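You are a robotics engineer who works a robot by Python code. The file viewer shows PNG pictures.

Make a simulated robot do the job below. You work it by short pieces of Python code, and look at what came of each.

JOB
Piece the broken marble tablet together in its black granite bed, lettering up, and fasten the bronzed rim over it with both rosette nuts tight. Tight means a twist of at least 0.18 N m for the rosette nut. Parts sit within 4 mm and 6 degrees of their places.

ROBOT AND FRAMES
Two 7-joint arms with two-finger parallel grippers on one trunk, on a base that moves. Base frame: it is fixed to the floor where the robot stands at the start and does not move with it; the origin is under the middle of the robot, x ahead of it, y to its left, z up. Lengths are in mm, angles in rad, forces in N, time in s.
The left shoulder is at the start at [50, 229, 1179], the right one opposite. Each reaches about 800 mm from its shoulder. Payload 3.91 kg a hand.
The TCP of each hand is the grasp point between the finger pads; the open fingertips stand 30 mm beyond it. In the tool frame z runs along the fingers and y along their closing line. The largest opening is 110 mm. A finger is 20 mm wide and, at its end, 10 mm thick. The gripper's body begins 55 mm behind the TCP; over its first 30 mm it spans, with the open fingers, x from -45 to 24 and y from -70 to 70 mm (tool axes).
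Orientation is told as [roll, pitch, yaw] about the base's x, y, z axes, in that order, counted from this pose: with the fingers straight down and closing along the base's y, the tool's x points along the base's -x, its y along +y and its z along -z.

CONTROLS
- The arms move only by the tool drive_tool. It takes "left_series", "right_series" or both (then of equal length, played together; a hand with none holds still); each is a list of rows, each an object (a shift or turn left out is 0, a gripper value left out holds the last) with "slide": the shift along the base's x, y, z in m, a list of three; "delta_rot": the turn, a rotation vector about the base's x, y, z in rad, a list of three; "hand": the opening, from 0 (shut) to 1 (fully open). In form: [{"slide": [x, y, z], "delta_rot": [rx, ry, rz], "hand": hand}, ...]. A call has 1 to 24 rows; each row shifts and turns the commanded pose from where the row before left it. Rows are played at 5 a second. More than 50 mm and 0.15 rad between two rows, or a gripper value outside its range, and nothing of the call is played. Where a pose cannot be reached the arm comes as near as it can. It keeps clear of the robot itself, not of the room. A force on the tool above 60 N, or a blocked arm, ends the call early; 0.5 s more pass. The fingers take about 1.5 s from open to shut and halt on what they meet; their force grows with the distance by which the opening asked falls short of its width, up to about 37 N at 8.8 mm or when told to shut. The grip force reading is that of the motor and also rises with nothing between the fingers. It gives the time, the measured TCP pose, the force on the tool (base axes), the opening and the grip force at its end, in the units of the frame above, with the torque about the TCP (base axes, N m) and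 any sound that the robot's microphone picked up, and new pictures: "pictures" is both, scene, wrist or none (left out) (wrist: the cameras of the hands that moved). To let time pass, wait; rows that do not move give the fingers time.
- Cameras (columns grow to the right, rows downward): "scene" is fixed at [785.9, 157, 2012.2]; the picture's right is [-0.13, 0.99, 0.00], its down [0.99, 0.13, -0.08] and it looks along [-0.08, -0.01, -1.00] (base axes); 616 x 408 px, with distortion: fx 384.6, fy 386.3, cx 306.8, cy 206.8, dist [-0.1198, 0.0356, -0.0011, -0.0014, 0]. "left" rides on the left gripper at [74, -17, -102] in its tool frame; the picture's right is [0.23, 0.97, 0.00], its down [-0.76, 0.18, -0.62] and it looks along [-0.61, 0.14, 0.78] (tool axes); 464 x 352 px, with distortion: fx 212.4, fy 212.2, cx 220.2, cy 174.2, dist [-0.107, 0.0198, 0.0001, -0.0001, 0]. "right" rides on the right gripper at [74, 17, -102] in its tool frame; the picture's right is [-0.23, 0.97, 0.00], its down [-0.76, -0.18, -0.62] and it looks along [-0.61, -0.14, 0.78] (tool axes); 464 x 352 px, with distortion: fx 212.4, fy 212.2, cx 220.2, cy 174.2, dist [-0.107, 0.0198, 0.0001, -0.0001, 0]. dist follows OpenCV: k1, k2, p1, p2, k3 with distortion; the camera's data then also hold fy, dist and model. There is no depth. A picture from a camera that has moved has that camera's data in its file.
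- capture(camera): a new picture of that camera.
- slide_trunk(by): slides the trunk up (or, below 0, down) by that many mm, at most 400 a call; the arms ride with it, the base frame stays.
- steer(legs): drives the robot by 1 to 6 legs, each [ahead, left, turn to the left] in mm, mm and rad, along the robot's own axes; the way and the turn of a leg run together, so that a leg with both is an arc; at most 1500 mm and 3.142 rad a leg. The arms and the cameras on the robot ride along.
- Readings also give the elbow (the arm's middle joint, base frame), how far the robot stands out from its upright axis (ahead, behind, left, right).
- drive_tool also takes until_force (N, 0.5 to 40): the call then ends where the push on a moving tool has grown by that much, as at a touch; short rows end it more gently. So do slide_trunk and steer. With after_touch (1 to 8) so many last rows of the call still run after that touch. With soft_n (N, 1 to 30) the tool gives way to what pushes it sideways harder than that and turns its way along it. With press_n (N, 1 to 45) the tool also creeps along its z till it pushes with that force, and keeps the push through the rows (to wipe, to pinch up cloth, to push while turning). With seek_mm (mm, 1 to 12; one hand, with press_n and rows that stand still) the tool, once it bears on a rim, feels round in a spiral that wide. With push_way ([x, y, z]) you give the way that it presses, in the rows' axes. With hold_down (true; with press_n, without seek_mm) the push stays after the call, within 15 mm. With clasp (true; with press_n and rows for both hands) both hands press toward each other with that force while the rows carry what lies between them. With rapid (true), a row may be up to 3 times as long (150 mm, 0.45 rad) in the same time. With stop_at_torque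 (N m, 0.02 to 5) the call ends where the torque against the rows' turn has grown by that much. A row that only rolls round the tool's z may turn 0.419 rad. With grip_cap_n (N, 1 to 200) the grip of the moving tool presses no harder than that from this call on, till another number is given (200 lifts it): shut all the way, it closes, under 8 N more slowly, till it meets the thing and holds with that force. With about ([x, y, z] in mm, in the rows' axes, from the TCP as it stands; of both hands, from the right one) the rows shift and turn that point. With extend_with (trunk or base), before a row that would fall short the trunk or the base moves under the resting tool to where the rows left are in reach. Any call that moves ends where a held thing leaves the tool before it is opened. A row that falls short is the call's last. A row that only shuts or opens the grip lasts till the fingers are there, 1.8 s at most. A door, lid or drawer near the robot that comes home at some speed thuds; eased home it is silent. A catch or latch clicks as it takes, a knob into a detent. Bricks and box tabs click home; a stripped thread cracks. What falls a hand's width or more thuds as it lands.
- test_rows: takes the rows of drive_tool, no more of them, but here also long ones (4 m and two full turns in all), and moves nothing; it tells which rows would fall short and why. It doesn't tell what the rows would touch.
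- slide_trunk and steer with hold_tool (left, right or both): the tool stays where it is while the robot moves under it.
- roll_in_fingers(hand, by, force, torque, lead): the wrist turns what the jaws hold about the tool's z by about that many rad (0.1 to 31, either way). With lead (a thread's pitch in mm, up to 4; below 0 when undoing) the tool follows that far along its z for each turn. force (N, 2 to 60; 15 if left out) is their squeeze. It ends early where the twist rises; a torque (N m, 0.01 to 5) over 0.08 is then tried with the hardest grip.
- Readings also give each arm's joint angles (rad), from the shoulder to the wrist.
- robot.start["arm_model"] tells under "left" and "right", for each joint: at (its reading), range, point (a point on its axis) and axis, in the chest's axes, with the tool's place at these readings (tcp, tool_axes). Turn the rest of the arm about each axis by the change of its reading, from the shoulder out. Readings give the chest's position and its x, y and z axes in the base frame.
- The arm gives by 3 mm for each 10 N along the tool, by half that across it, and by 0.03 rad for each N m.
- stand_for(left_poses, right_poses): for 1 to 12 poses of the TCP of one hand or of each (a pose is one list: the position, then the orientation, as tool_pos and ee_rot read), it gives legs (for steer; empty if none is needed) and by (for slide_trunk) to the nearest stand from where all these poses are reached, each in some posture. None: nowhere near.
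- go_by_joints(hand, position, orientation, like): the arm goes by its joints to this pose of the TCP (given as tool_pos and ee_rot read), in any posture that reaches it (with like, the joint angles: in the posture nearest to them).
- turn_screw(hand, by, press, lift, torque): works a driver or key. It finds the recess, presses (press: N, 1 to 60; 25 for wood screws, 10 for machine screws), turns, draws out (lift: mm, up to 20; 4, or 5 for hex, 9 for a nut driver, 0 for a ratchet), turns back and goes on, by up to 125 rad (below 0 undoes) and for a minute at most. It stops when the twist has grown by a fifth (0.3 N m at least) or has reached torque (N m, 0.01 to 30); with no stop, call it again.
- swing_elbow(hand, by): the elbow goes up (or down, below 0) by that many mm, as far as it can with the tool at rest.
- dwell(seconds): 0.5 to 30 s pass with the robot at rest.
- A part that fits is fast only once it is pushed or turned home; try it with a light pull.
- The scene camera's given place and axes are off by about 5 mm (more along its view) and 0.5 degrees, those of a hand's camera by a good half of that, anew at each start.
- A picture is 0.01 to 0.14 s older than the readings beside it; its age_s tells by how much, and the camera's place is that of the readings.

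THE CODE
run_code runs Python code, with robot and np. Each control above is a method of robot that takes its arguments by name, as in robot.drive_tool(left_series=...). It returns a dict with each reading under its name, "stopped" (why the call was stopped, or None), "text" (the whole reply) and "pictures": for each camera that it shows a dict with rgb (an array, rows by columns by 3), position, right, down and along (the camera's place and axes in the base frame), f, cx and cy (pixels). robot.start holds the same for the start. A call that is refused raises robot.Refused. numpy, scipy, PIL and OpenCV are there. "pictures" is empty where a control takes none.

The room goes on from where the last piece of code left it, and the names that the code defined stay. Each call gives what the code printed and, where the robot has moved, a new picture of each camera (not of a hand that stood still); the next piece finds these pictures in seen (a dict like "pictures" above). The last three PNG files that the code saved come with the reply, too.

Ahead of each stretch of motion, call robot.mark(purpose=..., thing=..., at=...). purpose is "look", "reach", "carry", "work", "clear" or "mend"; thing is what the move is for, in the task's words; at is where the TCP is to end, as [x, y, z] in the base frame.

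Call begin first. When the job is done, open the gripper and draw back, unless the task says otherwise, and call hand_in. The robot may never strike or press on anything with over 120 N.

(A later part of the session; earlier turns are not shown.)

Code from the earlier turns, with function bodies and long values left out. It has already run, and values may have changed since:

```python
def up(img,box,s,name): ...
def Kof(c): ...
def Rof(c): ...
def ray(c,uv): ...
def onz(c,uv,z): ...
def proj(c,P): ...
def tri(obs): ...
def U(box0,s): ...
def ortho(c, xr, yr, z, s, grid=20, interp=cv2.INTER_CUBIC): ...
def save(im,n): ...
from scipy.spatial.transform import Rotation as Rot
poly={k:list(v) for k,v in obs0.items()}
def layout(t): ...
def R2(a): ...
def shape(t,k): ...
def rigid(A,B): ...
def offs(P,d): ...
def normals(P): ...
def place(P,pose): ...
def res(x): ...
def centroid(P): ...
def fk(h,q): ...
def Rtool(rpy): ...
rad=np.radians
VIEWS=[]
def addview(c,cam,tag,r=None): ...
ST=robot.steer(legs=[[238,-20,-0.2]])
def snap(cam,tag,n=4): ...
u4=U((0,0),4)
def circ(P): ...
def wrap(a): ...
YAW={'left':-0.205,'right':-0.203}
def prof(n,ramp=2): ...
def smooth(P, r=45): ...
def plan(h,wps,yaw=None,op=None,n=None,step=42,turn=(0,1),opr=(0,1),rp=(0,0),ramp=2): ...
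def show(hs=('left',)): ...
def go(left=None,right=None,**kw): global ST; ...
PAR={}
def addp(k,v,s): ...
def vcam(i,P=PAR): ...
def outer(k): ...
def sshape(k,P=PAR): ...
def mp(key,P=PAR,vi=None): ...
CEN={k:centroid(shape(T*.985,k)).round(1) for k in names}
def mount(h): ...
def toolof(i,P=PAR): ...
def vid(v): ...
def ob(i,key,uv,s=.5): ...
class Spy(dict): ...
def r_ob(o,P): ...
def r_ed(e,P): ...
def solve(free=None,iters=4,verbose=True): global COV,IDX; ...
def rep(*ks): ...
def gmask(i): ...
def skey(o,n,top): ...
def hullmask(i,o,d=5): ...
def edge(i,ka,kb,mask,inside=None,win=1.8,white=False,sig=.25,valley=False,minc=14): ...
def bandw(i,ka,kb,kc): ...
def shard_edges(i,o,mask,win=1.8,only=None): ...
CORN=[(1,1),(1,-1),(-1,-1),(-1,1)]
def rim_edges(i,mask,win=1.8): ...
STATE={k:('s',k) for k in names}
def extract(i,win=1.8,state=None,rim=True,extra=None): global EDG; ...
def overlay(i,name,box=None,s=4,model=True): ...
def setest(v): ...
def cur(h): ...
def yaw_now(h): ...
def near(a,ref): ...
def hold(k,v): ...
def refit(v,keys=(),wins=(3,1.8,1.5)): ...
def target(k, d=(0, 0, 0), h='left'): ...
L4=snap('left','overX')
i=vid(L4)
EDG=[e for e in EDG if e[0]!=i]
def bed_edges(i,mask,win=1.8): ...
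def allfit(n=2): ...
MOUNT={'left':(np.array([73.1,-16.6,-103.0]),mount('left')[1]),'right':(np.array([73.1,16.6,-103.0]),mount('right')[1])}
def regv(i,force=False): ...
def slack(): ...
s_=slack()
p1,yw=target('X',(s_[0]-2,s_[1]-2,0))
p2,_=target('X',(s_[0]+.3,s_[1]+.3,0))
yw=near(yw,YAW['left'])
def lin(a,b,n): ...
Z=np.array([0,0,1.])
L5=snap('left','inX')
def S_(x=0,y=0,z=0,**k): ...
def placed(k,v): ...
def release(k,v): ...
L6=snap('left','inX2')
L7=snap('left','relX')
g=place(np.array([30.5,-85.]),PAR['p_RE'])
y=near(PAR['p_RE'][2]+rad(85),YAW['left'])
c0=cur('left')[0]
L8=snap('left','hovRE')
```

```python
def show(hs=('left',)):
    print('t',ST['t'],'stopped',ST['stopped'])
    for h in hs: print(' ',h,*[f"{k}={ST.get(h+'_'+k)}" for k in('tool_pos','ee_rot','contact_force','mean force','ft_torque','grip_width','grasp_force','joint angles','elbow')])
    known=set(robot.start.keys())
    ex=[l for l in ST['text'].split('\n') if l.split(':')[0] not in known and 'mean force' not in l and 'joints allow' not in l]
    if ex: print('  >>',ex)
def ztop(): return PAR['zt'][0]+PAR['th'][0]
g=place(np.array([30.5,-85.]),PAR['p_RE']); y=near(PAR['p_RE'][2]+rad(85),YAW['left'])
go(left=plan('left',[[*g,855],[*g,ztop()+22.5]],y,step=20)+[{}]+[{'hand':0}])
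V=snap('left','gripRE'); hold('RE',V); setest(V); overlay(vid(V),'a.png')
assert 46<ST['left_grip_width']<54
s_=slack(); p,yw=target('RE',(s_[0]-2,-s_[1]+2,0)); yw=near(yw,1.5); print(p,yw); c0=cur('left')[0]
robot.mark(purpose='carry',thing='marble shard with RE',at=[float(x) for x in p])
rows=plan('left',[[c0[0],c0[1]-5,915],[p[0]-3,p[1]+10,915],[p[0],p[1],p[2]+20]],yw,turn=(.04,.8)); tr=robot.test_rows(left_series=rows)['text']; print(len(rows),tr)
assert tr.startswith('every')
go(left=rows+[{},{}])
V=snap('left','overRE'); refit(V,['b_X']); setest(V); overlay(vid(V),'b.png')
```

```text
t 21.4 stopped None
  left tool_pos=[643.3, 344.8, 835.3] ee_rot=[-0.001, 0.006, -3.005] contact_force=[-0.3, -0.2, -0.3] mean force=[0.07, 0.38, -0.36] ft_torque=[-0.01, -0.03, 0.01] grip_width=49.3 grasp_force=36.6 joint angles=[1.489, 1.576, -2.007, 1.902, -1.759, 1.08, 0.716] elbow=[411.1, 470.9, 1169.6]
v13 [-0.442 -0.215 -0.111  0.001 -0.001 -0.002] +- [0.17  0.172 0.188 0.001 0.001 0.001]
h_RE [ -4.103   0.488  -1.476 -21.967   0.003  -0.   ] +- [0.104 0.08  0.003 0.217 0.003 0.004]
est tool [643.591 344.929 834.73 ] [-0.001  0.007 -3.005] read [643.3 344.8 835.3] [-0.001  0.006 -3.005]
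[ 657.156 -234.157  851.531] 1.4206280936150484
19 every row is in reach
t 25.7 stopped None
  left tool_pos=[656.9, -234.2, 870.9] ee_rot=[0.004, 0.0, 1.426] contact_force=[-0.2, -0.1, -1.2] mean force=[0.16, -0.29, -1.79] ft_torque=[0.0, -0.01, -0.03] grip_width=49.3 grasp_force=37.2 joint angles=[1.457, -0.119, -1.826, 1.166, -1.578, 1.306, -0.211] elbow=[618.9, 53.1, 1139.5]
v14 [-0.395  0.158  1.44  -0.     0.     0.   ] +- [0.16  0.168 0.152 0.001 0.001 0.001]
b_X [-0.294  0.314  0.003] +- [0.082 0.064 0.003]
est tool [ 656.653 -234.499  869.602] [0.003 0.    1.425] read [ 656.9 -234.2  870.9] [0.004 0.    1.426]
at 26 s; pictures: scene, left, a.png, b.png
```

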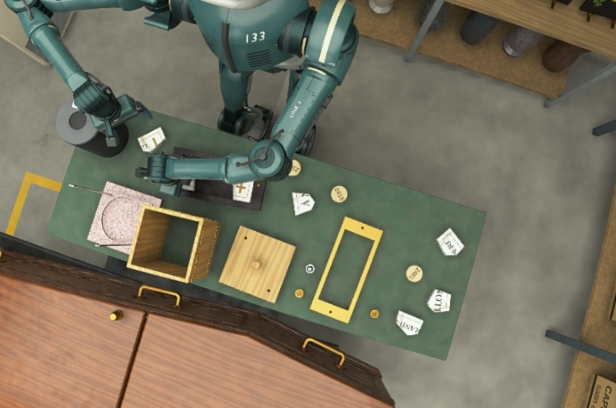

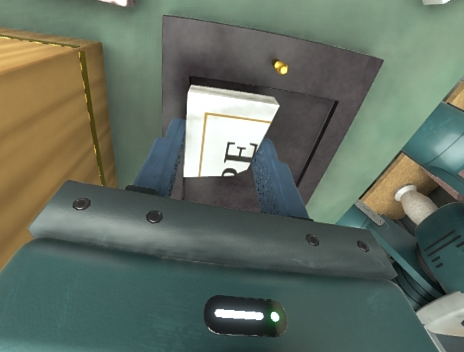

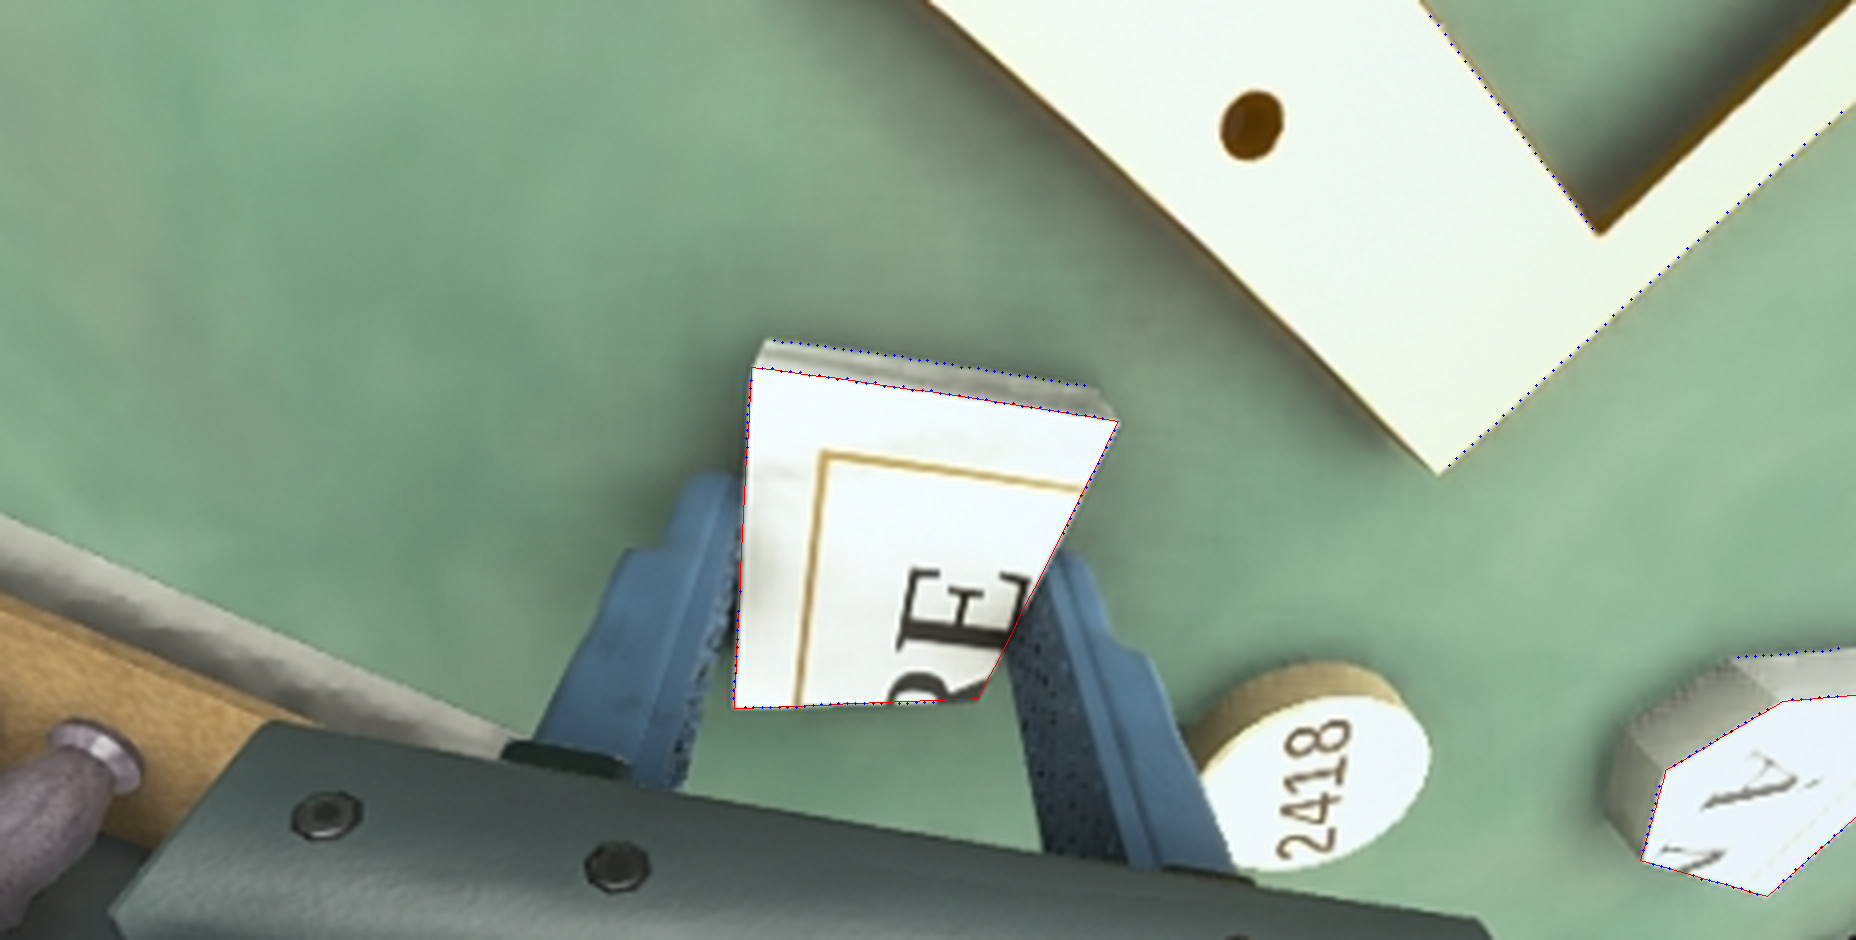

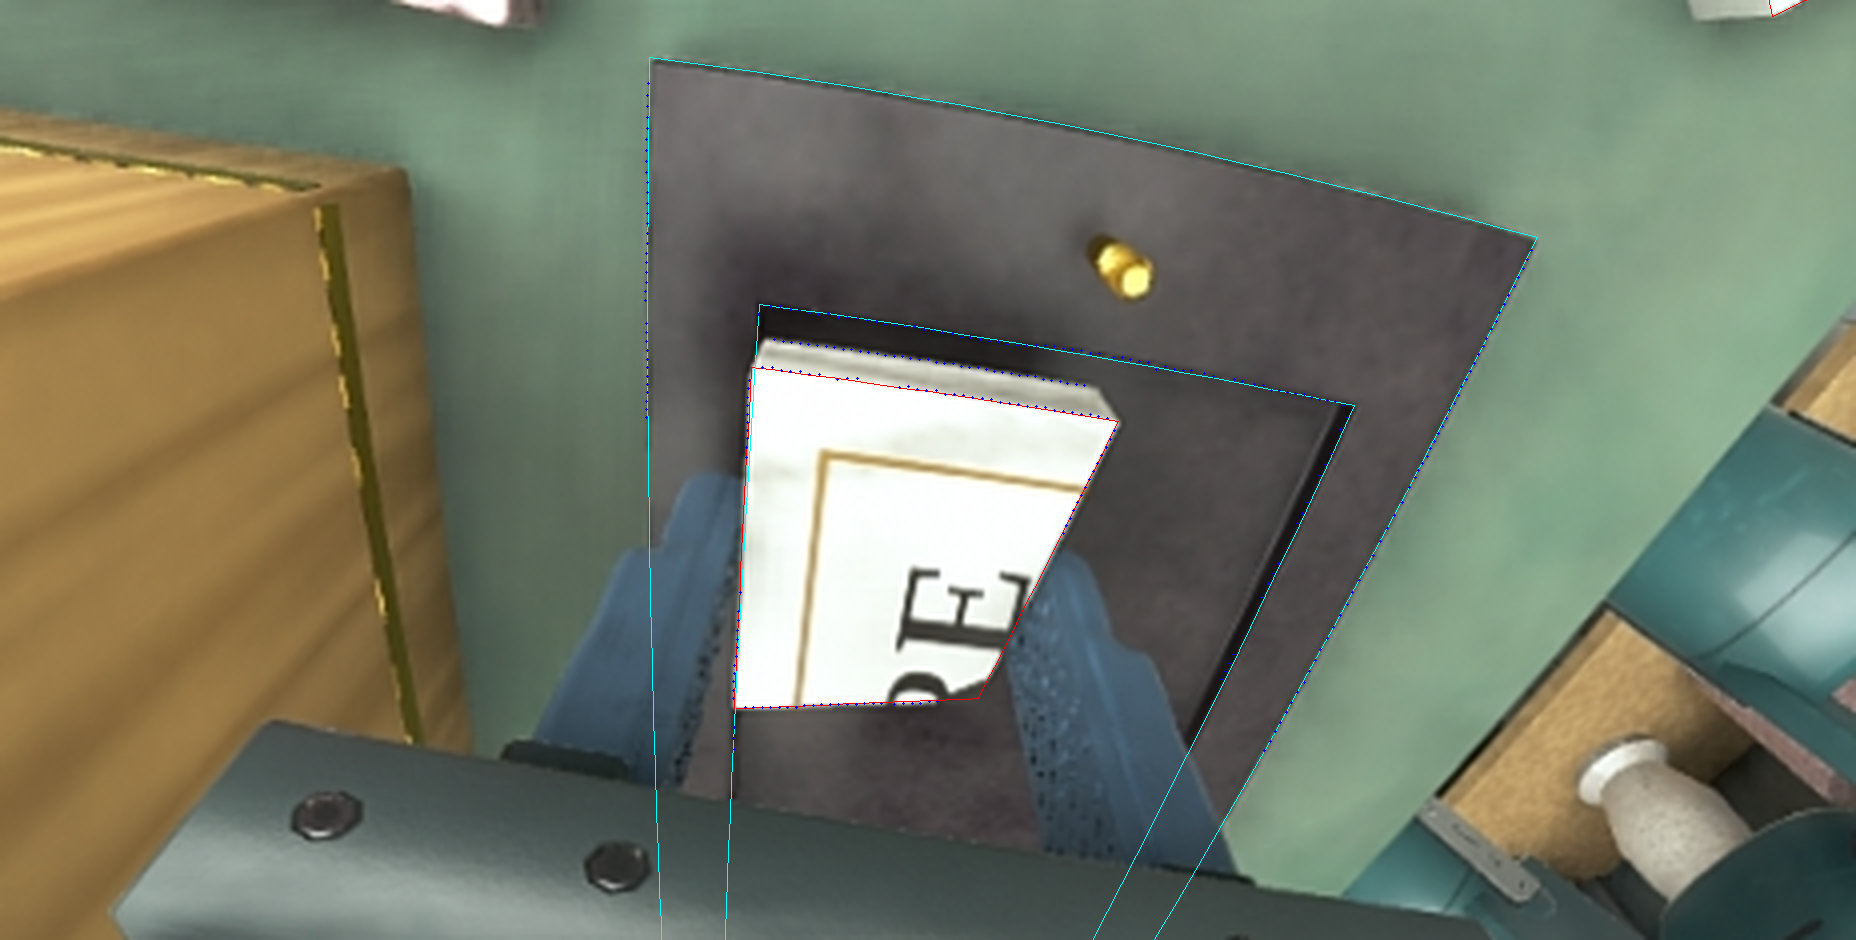

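```python
ob(vid(V),('st',-1),u4(1135,279),.4); ob(vid(L8),('rh',1),u4(1186,99),.4); ob(vid(V)-1,('rh',1),u4(1252,125),.4)
solve(iters=3); setest(V); rep('zt','th','hb','hr','bed','bi','T','gap','sp','hs','h_RE')
s_=slack()
p1,yw=target('RE',(s_[0]-2,-s_[1]+2,0)); p2,_=target('RE',(s_[0]+.5,-s_[1]-.6,0)); yw=near(yw,YAW['left']); print(p1,p2,yw)
go(left=plan('left',[p1+2.5*Z],yw,n=4)+lin(p1+2.5*Z,p2+.2*Z,2)+[{},{},{}])
V=snap('left','inRE'); refit(V); setest(V); placed('RE',V); overlay(vid(V),'a.png',(130,0,400,200),6,model=False)
```

```text
rms 0.48 402
  out 14 ('bi', -1, -1, 0.5) ('bi', -1, 1, 0.5) [-3.4 -2.7 -2.2]
est tool [ 656.7   -234.459  869.901] [0.004 0.    1.425] read [ 656.9 -234.2  870.9] [0.004 0.    1.426]
zt [798.365] +- [0.4]
th [15.42] +- [0.083]
hb [20.875] +- [0.12]
hr [4.789] +- [0.106]
bed [ 632.256 -147.716   -0.055] +- [0.176 0.177 0.001]
bi [111.052 241.383] +- [0.179 0.25 ]
T [240.631 110.89   68.307  -3.808 -55.755  36.752 -47.567 -14.424   0.207   4.401  57.837 -10.299  36.496   5.159   7.697 -17.931 -42.373  10.027 -64.49 ] +- [0.975 0.443 0.366 0.389 0.409 0.478 0.979 0.231 0.228 0.201 0.355 0.295 0.403 0.368 0.377 0.507 0.683 0.293 0.418]
gap [0.281] +- [0.199]
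sp [276.049] +- [0.34]
hs [42.788] +- [0.411]
h_RE [ -4.202   0.478  -1.475 -21.696   0.003  -0.   ] +- [0.502 0.285 0.002 0.4   0.003 0.004]
[ 657.29  -234.067  851.566] [ 659.642 -236.801  851.566] 1.419909167902446
t 27.6 stopped None
  left tool_pos=[658.4, -235.2, 853.6] ee_rot=[-0.002, -0.008, 1.419] contact_force=[-1.8, 5.3, 2.2] mean force=[-2.21, 5.06, 1.43] ft_torque=[0.14, 0.02, 0.01] grip_width=49.3 grasp_force=37.2 joint angles=[1.426, -0.143, -1.845, 1.114, -1.593, 1.288, -0.237] elbow=[611.6, 49.1, 1131.2]
v15 [-0.056 -1.052  1.58  -0.001 -0.001 -0.001] +- [0.148 0.166 0.136 0.001 0.001 0.001]
est tool [ 658.86  -236.203  853.466] [-0.003 -0.007  1.419] read [ 658.4 -235.2  853.6] [-0.002 -0.008  1.419]
RE in bed off [-0.161 -0.28  -0.001] top z above seat [2.291 1.673 1.477 2.046]
at 28 s; pictures: scene, left, a.png
```

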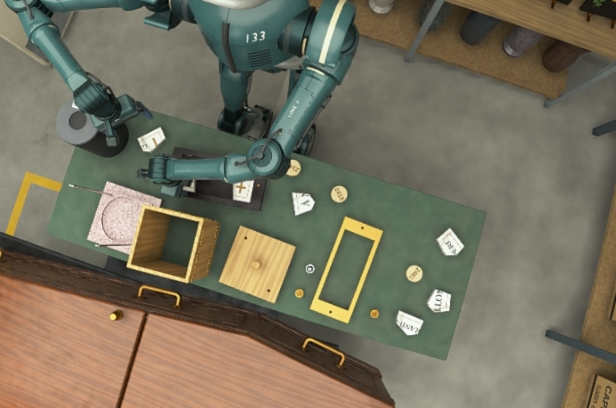

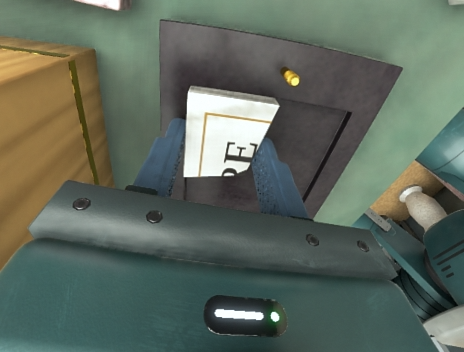

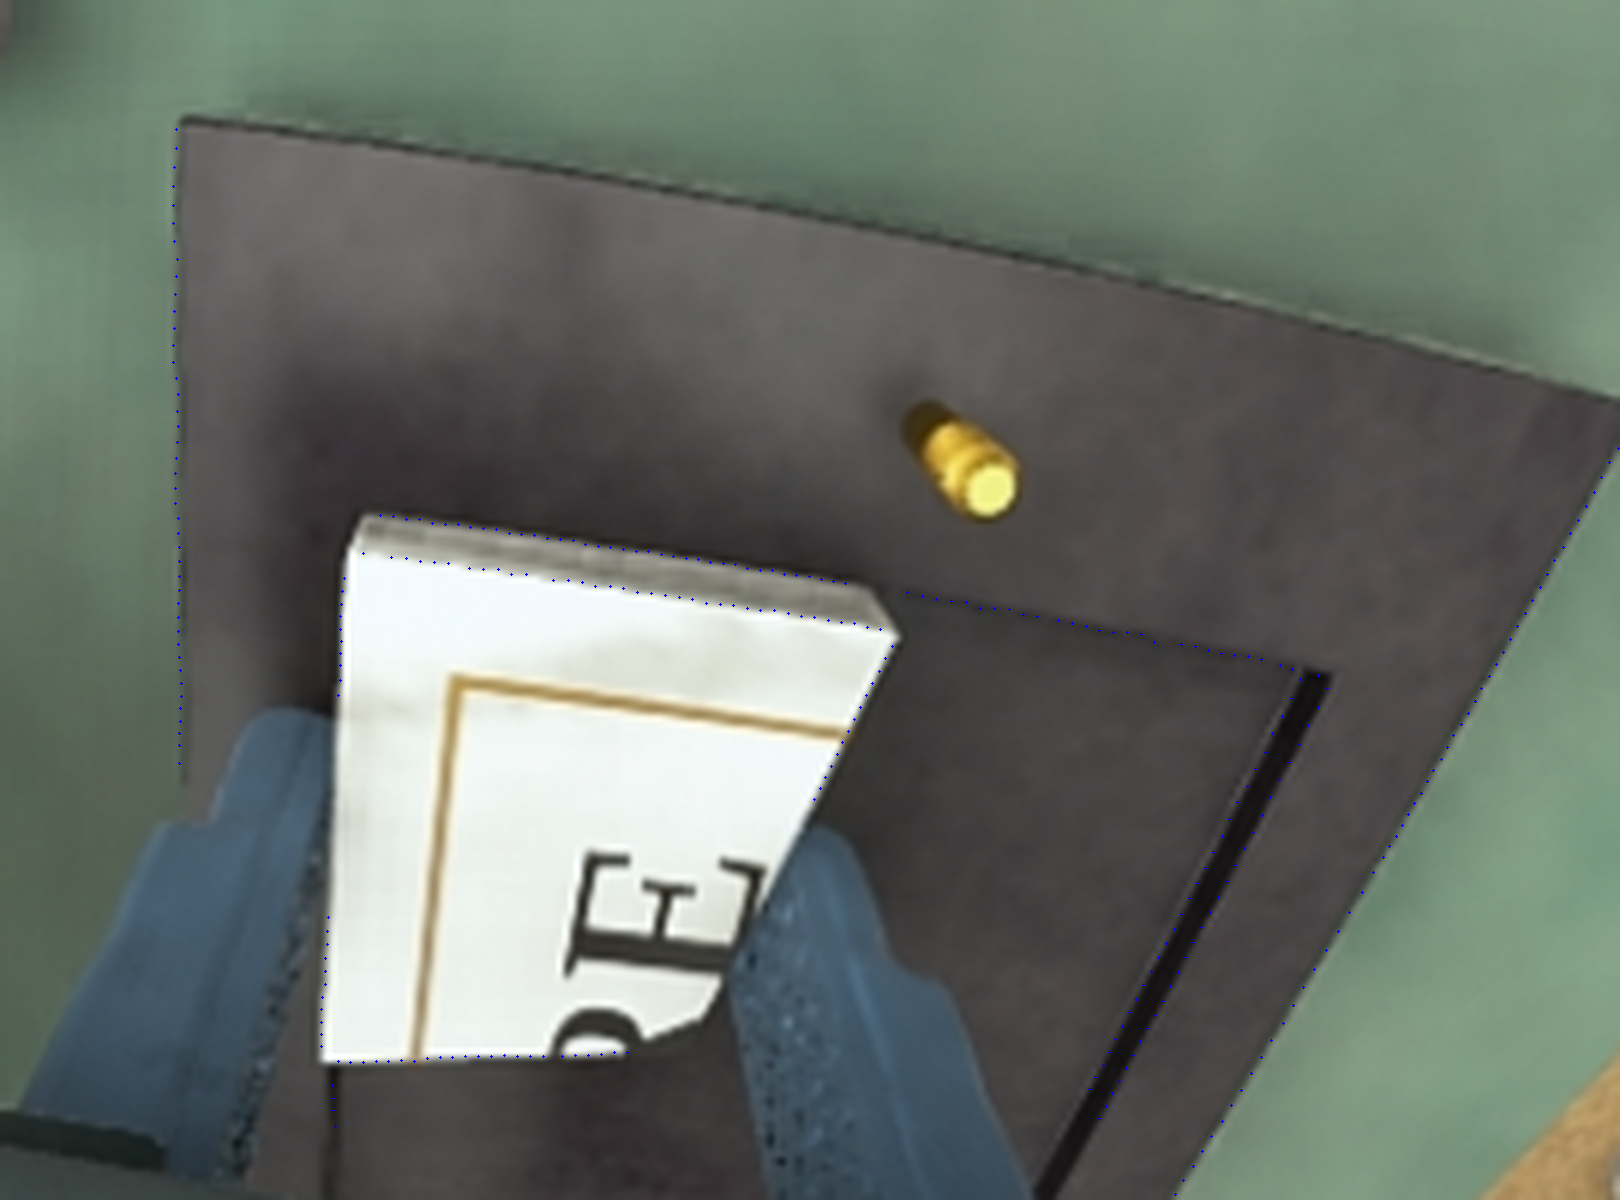

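```python
go(left=[S_(-.1,.5,-1.3),{},{}])
V=snap('left','inRE2'); refit(V); setest(V); release('RE',V)
assert ST['left_tool_pos'][2]<853.3
robot.mark(purpose='clear',thing='marble shard with RE',at=[658,-235,900])
go(left=[{'hand':60/110}])
V=snap('left','relRE'); refit(V,['b_RE']); setest(V)
g=place(np.array([22.5,36.]),PAR['p_A']); y=near(PAR['p_A'][2]+rad(90),YAW['left']); print(g,y); c0=cur('left')[0]
robot.mark(purpose='reach',thing='marble shard with A',at=[float(g[0]),float(g[1]),836.])
rows=plan('left',[[c0[0]-2,c0[1],925],[g[0]-10,g[1]-5,920],[*g,875]],y,op=88,opr=(.45,1),turn=(.2,1)); tr=robot.test_rows(left_series=rows)['text']; print(len(rows),tr)
assert tr.startswith('every')
go(left=rows+[{}])
V=snap('left','hovA'); refit(V,['p_A']); solve(iters=3); setest(V); overlay(vid(V),'a.png'); rep('zt','th','hb','hr','bed','bi','T','gap','b_X','b_RE')
```

```text
t 28.3 stopped None
  left tool_pos=[658.5, -235.3, 851.8] ee_rot=[-0.003, -0.01, 1.419] contact_force=[-0.9, 5.0, 0.7] mean force=[-1.43, 5.44, 1.2] ft_torque=[0.11, 0.05, 0.02] grip_width=49.3 grasp_force=37.2 joint angles=[1.422, -0.145, -1.848, 1.11, -1.597, 1.285, -0.237] elbow=[613.1, 47.3, 1126.0]
v16 [-0.24  -0.451  0.919 -0.001 -0.    -0.001] +- [0.147 0.165 0.139 0.001 0.001 0.001]
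est tool [ 658.885 -236.332  851.702] [-0.003 -0.009  1.419] read [ 658.5 -235.3  851.8] [-0.003 -0.01   1.419]
RE in bed off [-0.113 -0.363 -0.001] top z above seat [ 0.609 -0.138 -0.382  0.307]
t 29.3 stopped None
  left tool_pos=[658.5, -235.5, 851.6] ee_rot=[-0.003, -0.01, 1.419] contact_force=[0.2, 1.2, 0.3] mean force=[0.25, -0.13, -0.44] ft_torque=[-0.02, 0.02, 0.01] grip_width=60.0 grasp_force=0.1 joint angles=[1.422, -0.143, -1.848, 1.112, -1.597, 1.285, -0.237] elbow=[613.1, 47.3, 1126.0]
v17 [-0.121 -0.322  0.748 -0.001 -0.001 -0.001] +- [0.145 0.162 0.13  0.001 0.001 0.001]
b_RE [-0.035 -0.502 -0.001] +- [0.091 0.165 0.003]
est tool [ 658.971 -236.445  851.787] [-0.004 -0.01   1.419] read [ 658.5 -235.5  851.6] [-0.003 -0.01   1.419]
[674.113 137.434] 0.27893925414509324
14 every row is in reach
t 32.7 stopped None
  left tool_pos=[674.1, 137.9, 877.2] ee_rot=[0.0, 0.009, 0.281] contact_force=[0.1, 0.3, 0.1] mean force=None ft_torque=[-0.01, 0.02, 0.01] grip_width=88.0 grasp_force=0.0 joint angles=[1.569, 1.052, -1.955, 1.998, -1.73, 1.223, -1.682] elbow=[551.3, 394.3, 1171.6]
v18 [ 1.174  0.571  1.491 -0.     0.001  0.001] +- [0.132 0.157 0.088 0.001 0.001 0.001]
p_A [633.259 149.139  -1.291] +- [0.081 0.075 0.002]
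rms 0.51 444
  out 14 ('bi', -1, -1, 0.5) ('bi', -1, 1, 0.5) [-3.8 -3.1 -2.5]
est tool [674.027 137.406 876.49 ] [0.    0.009 0.281] read [674.1 137.9 877.2] [0.    0.009 0.281]
zt [798.4] +- [0.385]
th [15.373] +- [0.076]
hb [21.001] +- [0.107]
hr [4.923] +- [0.097]
bed [ 632.117 -147.596   -0.056] +- [0.141 0.145 0.001]
bi [111.009 241.286] +- [0.131 0.213]
T [240.452 110.789  68.24   -3.799 -56.017  36.637 -47.633 -14.474   0.313   4.357  57.742 -10.181  36.239   5.314   7.674 -17.892 -42.443  10.312 -64.578] +- [0.794 0.388 0.311 0.358 0.333 0.447 0.965 0.221 0.185 0.188 0.305 0.224 0.342 0.274 0.339 0.5   0.667 0.225 0.34 ]
gap [0.295] +- [0.173]
b_X [-0.167  0.293  0.003] +- [0.213 0.401 0.003]
b_RE [-0.017 -0.42  -0.001] +- [0.206 0.411 0.003]
at 33 s; pictures: scene, left, a.png
```

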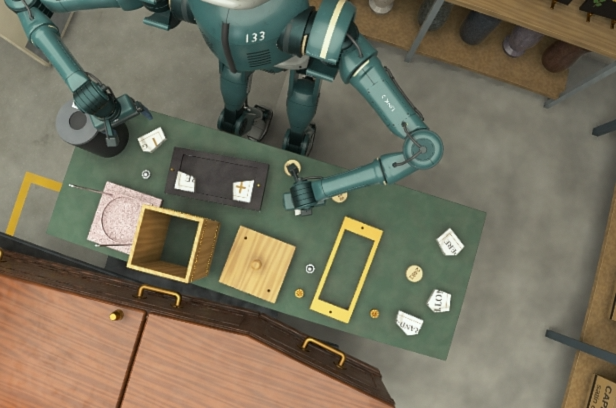

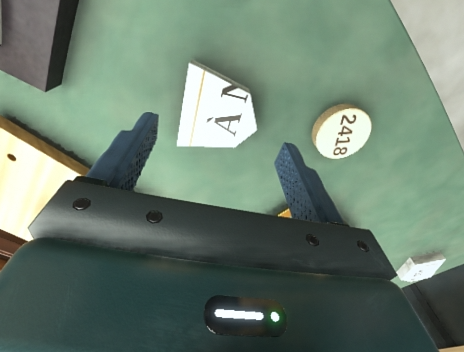

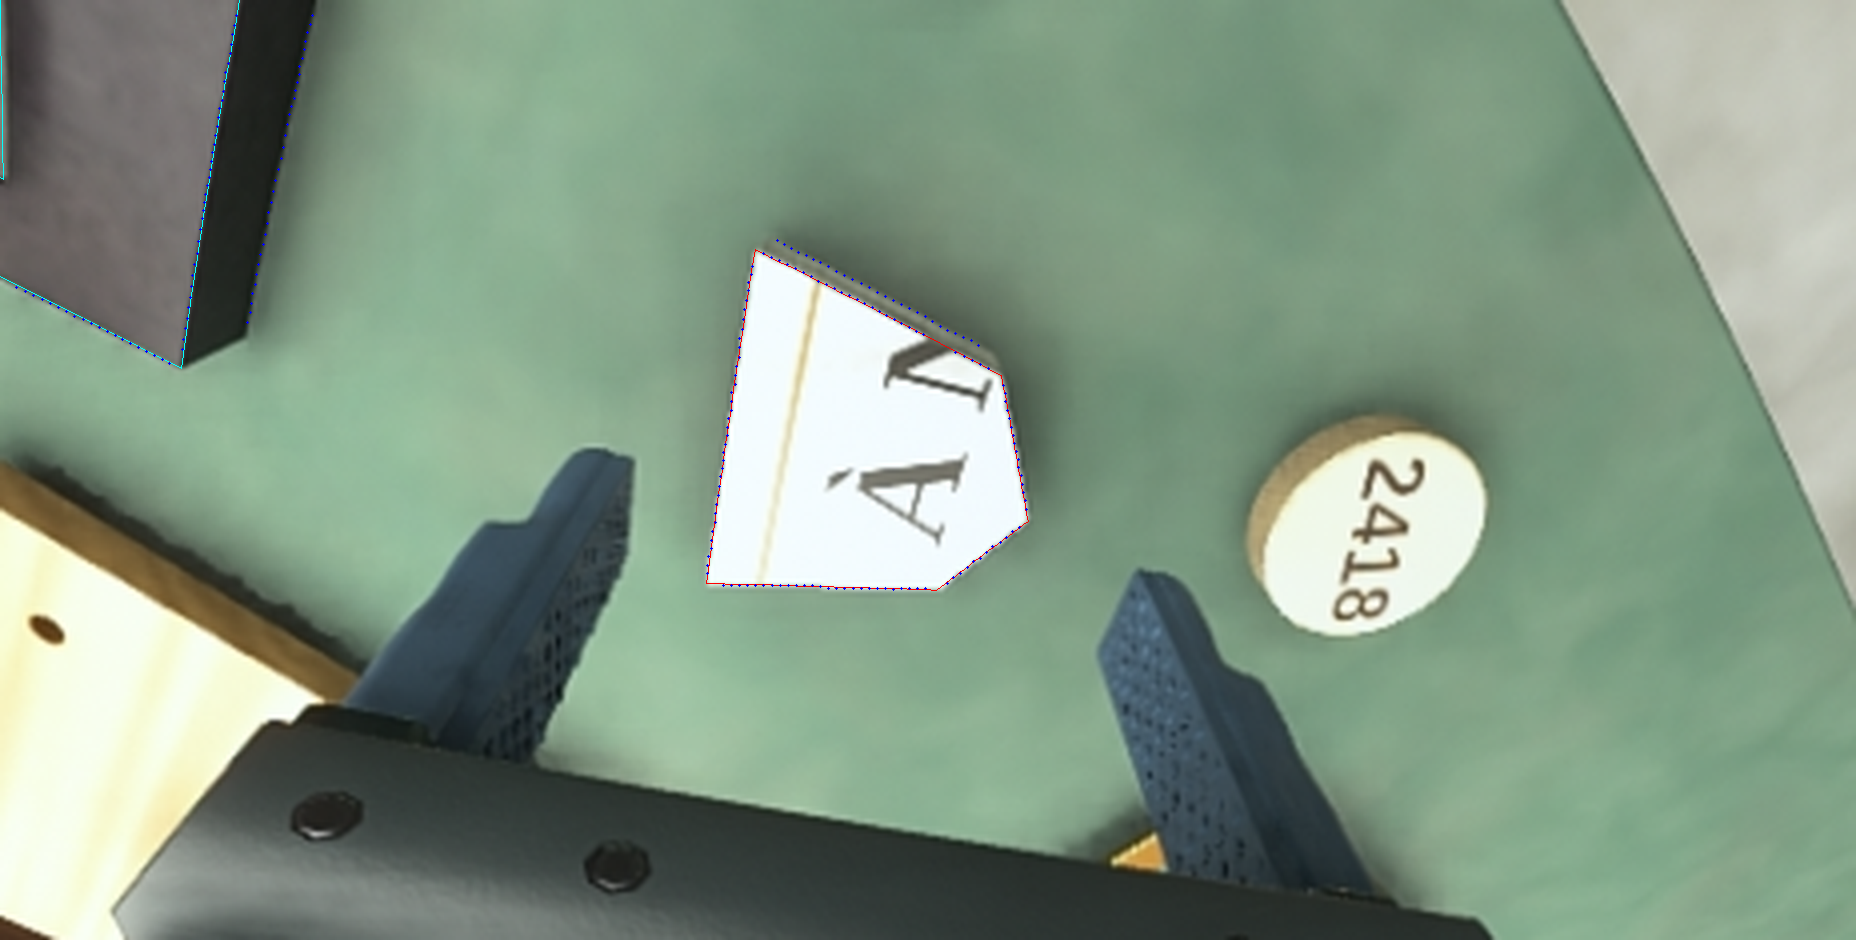

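```python
EDG=[e for e in EDG if not(e[0]==14 and e[1]==('bi',-1,-1,.5))]
g=place(np.array([22.7,36.]),PAR['p_A']); y=near(PAR['p_A'][2]+rad(90),YAW['left'])
go(left=plan('left',[[*g,855],[*g,ztop()+22.5]],y,step=20)+[{}]+[{'hand':0}])
V=snap('left','gripA'); hold('A',V); setest(V); overlay(vid(V),'a.png')
assert 60<ST['left_grip_width']<67
s_=slack(); p,yw=target('A',(s_[0]-2,-3,0)); yw=near(yw,1.5); print(p,yw); c0=cur('left')[0]
robot.mark(purpose='carry',thing='marble shard with A',at=[float(x) for x in p])
rows=plan('left',[[c0[0],c0[1]-3,915],[p[0],p[1]+5,915],[p[0],p[1],p[2]+24]],yw,turn=(.04,.92)); tr=robot.test_rows(left_series=rows)['text']; print(len(rows),tr)
assert tr.startswith('every')
go(left=rows+[{},{}])
V=snap('left','overA'); refit(V,['b_X']); solve(iters=3); setest(V); placed('A',V); overlay(vid(V),'b.png')
```

```text
t 35.2 stopped None
  left tool_pos=[674.6, 136.9, 837.6] ee_rot=[0.002, 0.0, 0.275] contact_force=[-0.8, 0.5, -0.6] mean force=[-0.06, -0.09, 0.04] ft_torque=[0.02, -0.03, -0.01] grip_width=63.9 grasp_force=36.6 joint angles=[1.513, 1.007, -2.018, 1.946, -1.798, 1.126, -1.663] elbow=[561.4, 381.5, 1158.5]
v19 [ 0.393  0.225  0.524  0.001  0.002 -0.001] +- [0.288 0.328 0.207 0.001 0.001 0.001]
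h_A [ -3.172  -5.259  -1.57  -22.715  -0.003  -0.001] +- [0.104 0.076 0.003 0.21  0.003 0.004]
est tool [674.469 136.892 835.94 ] [0.001 0.    0.275] read [674.6 136.9 837.6] [0.002 0.    0.275]
[ 655.257 -116.054  852.565] 1.5143134397296873
12 every row is in reach
t 38.1 stopped None
  left tool_pos=[655.5, -114.7, 877.2] ee_rot=[0.004, -0.003, 1.519] contact_force=[0.1, 0.0, -1.5] mean force=[-0.2, 0.06, -1.59] ft_torque=[0.02, 0.0, -0.03] grip_width=63.9 grasp_force=36.1 joint angles=[1.494, 0.272, -1.834, 1.635, -1.663, 1.297, -0.031] elbow=[642.3, 172.0, 1152.4]
v20 [-0.663 -0.32   0.244  0.001  0.002 -0.003] +- [0.168 0.286 0.232 0.001 0.001 0.001]
b_X [-0.1    0.305  0.003] +- [0.076 0.064 0.003]
rms 0.54 465
  out 20 ('bi', -1, -1, 0.5) ('bi', -1, 1, 0.5) [4.6 4.2 3.2 2.6]
est tool [ 655.443 -115.725  877.125] [ 0.003 -0.003  1.519] read [ 655.5 -114.7  877.2] [ 0.004 -0.003  1.519]
A in bed off [-1.778 -2.627  0.006] top z above seat [24.321 24.452 24.541 24.523 24.452]
at 38 s; pictures: scene, left, a.png, b.png
```

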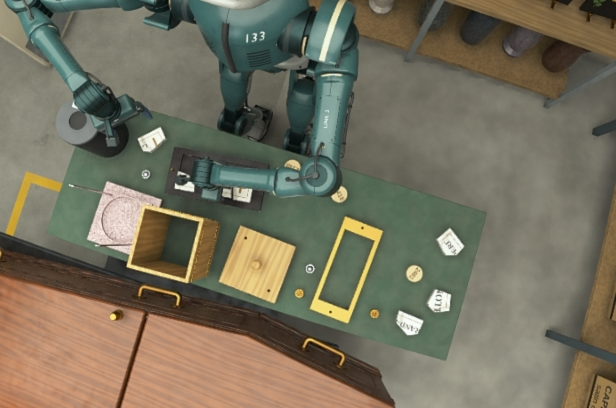

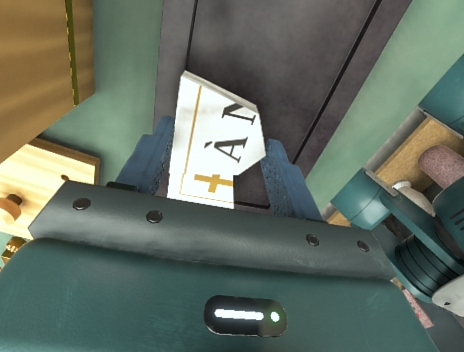

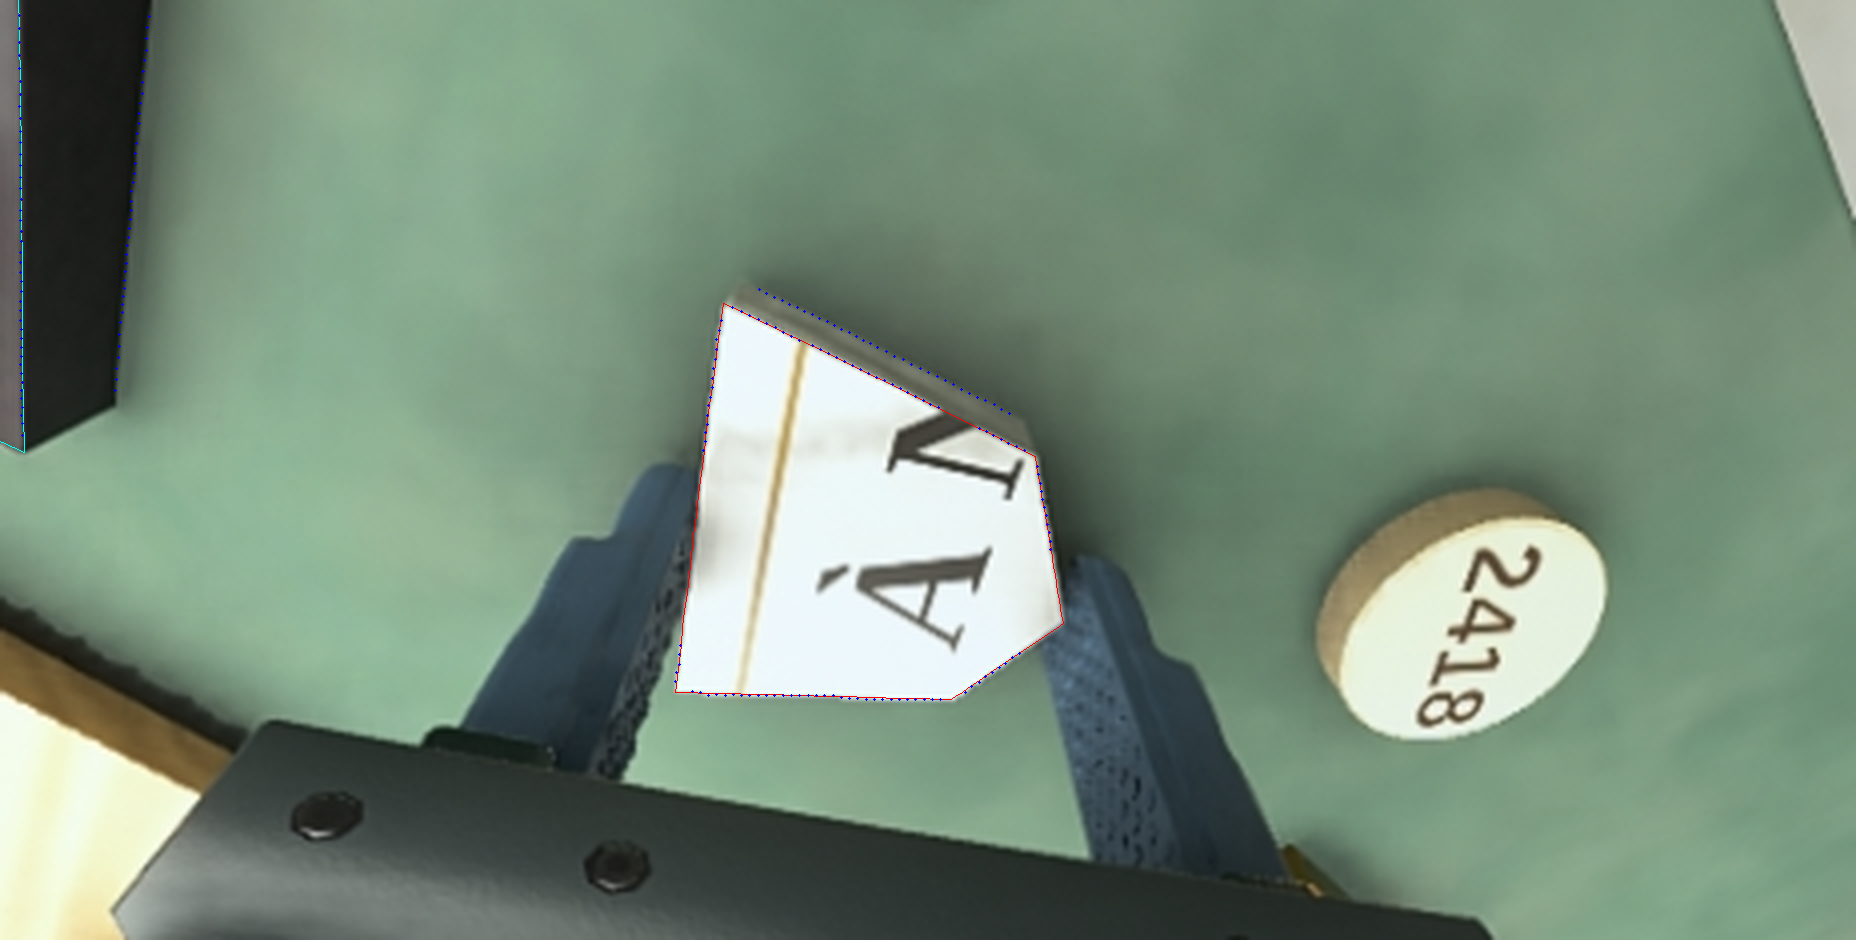

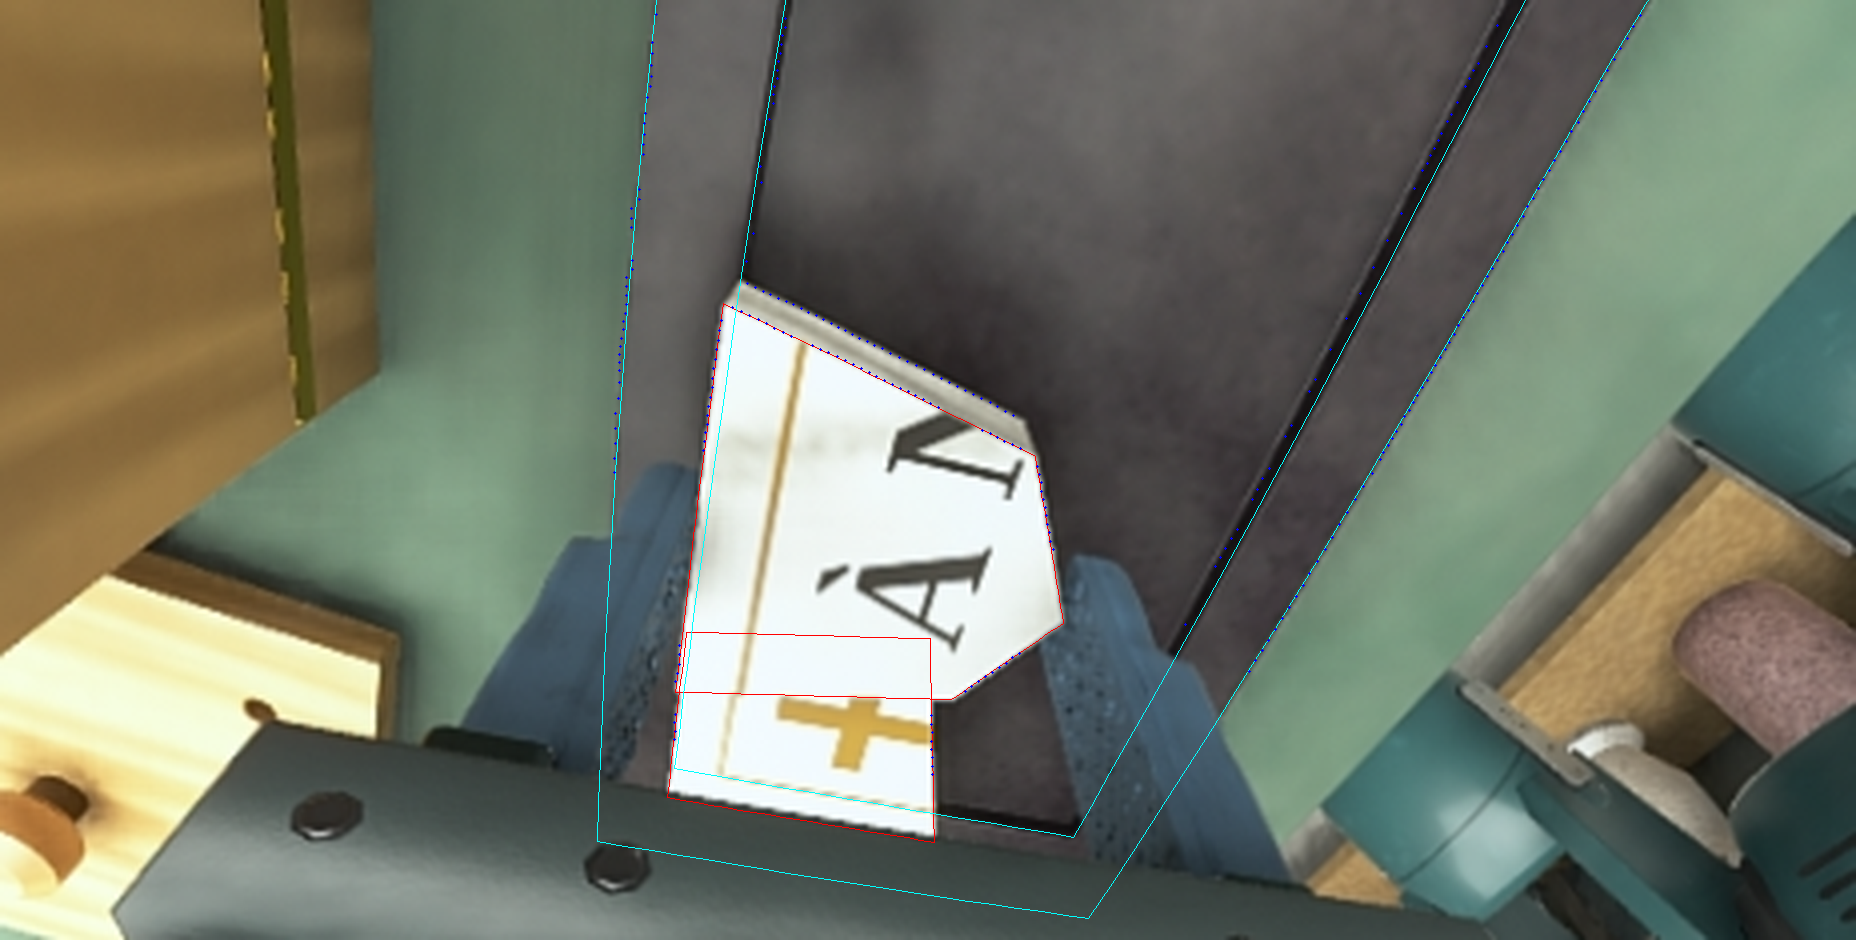

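```python
def bed_edges(i,mask,win=1.8):
    c=vcam(i); ctr=np.r_[PAR['bed'][:2],815]
    for a,b in zip(CORN,CORN[1:]+CORN[:1]):
        for t in('bo','bi'):
            A,B=mp((t,*a,1)),mp((t,*b,1)); n=np.cross(B-A,[0,0,1]); n*=np.sign(n@(A-ctr))*(1 if t=='bo' else -1)
            vis=n@(c['position']-A)>0; w=bandw(i,(t,*a,1),(t,*b,1),(t,*a,0))
            if not vis:
                if t=='bo': edge(i,(t,*a,1),(t,*b,1),mask,None,win,minc=8)
                elif c['cam']!='scene': edge(i,(t,*a,1),(t,*b,1),mask,None,win,valley=True,sig=.5)
            elif w>2.3:
                for z in(0,1): edge(i,(t,*a,z),(t,*b,z),mask,None,min(win,w/2.2),minc=8)
            elif t=='bi' and .5<w<1.9: edge(i,(t,*a,.5),(t,*b,.5),mask,None,win,valley=True,sig=.3)
extract(vid(V),1.6); solve(iters=2); setest(V); placed('A',V)
s_=slack()
p1,yw=target('A',(s_[0]-1.8,-2.2,0)); p2,_=target('A',(s_[0]+.4,.9,0)); yw=near(yw,YAW['left']); print(p1,p2,yw)
go(left=plan('left',[p1+1.5*Z],yw,n=4,rp=(.002,0))+lin(p1+1.5*Z,p2-.2*Z,2)+[{},{},{}])
V=snap('left','inA'); refit(V); setest(V); placed('A',V); overlay(vid(V),'a.png',(130,30,360,220),6,model=False)
```

```text
rms 0.51 466
est tool [ 655.5   -115.756  876.964] [ 0.003 -0.003  1.52 ] read [ 655.5 -114.7  877.2] [ 0.004 -0.003  1.519]
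A in bed off [-1.719 -2.666  0.006] top z above seat [24.153 24.281 24.379 24.366 24.293]
[ 655.435 -115.196  852.659] [ 657.805 -112.223  852.659] 1.5137648102367711
t 40.0 stopped None
  left tool_pos=[656.5, -112.7, 851.9] ee_rot=[0.0, 0.005, 1.511] contact_force=[0.2, 0.3, -0.3] mean force=[-0.12, -0.18, -0.24] ft_torque=[0.01, -0.04, 0.0] grip_width=63.9 grasp_force=37.4 joint angles=[1.45, 0.274, -1.859, 1.611, -1.703, 1.253, -0.052] elbow=[637.3, 174.9, 1138.0]
v21 [ 0.417  0.066  0.585  0.    -0.001 -0.   ] +- [0.146 0.265 0.208 0.001 0.001 0.001]
est tool [ 656.901 -112.466  852.077] [0.002 0.005 1.51 ] read [ 656.5 -112.7  851.9] [0.    0.005 1.511]
A in bed off [-0.511  0.483 -0.003] top z above seat [-0.937 -0.288 -0.322 -0.557 -0.771]
at 40 s; pictures: scene, left, a.png
```

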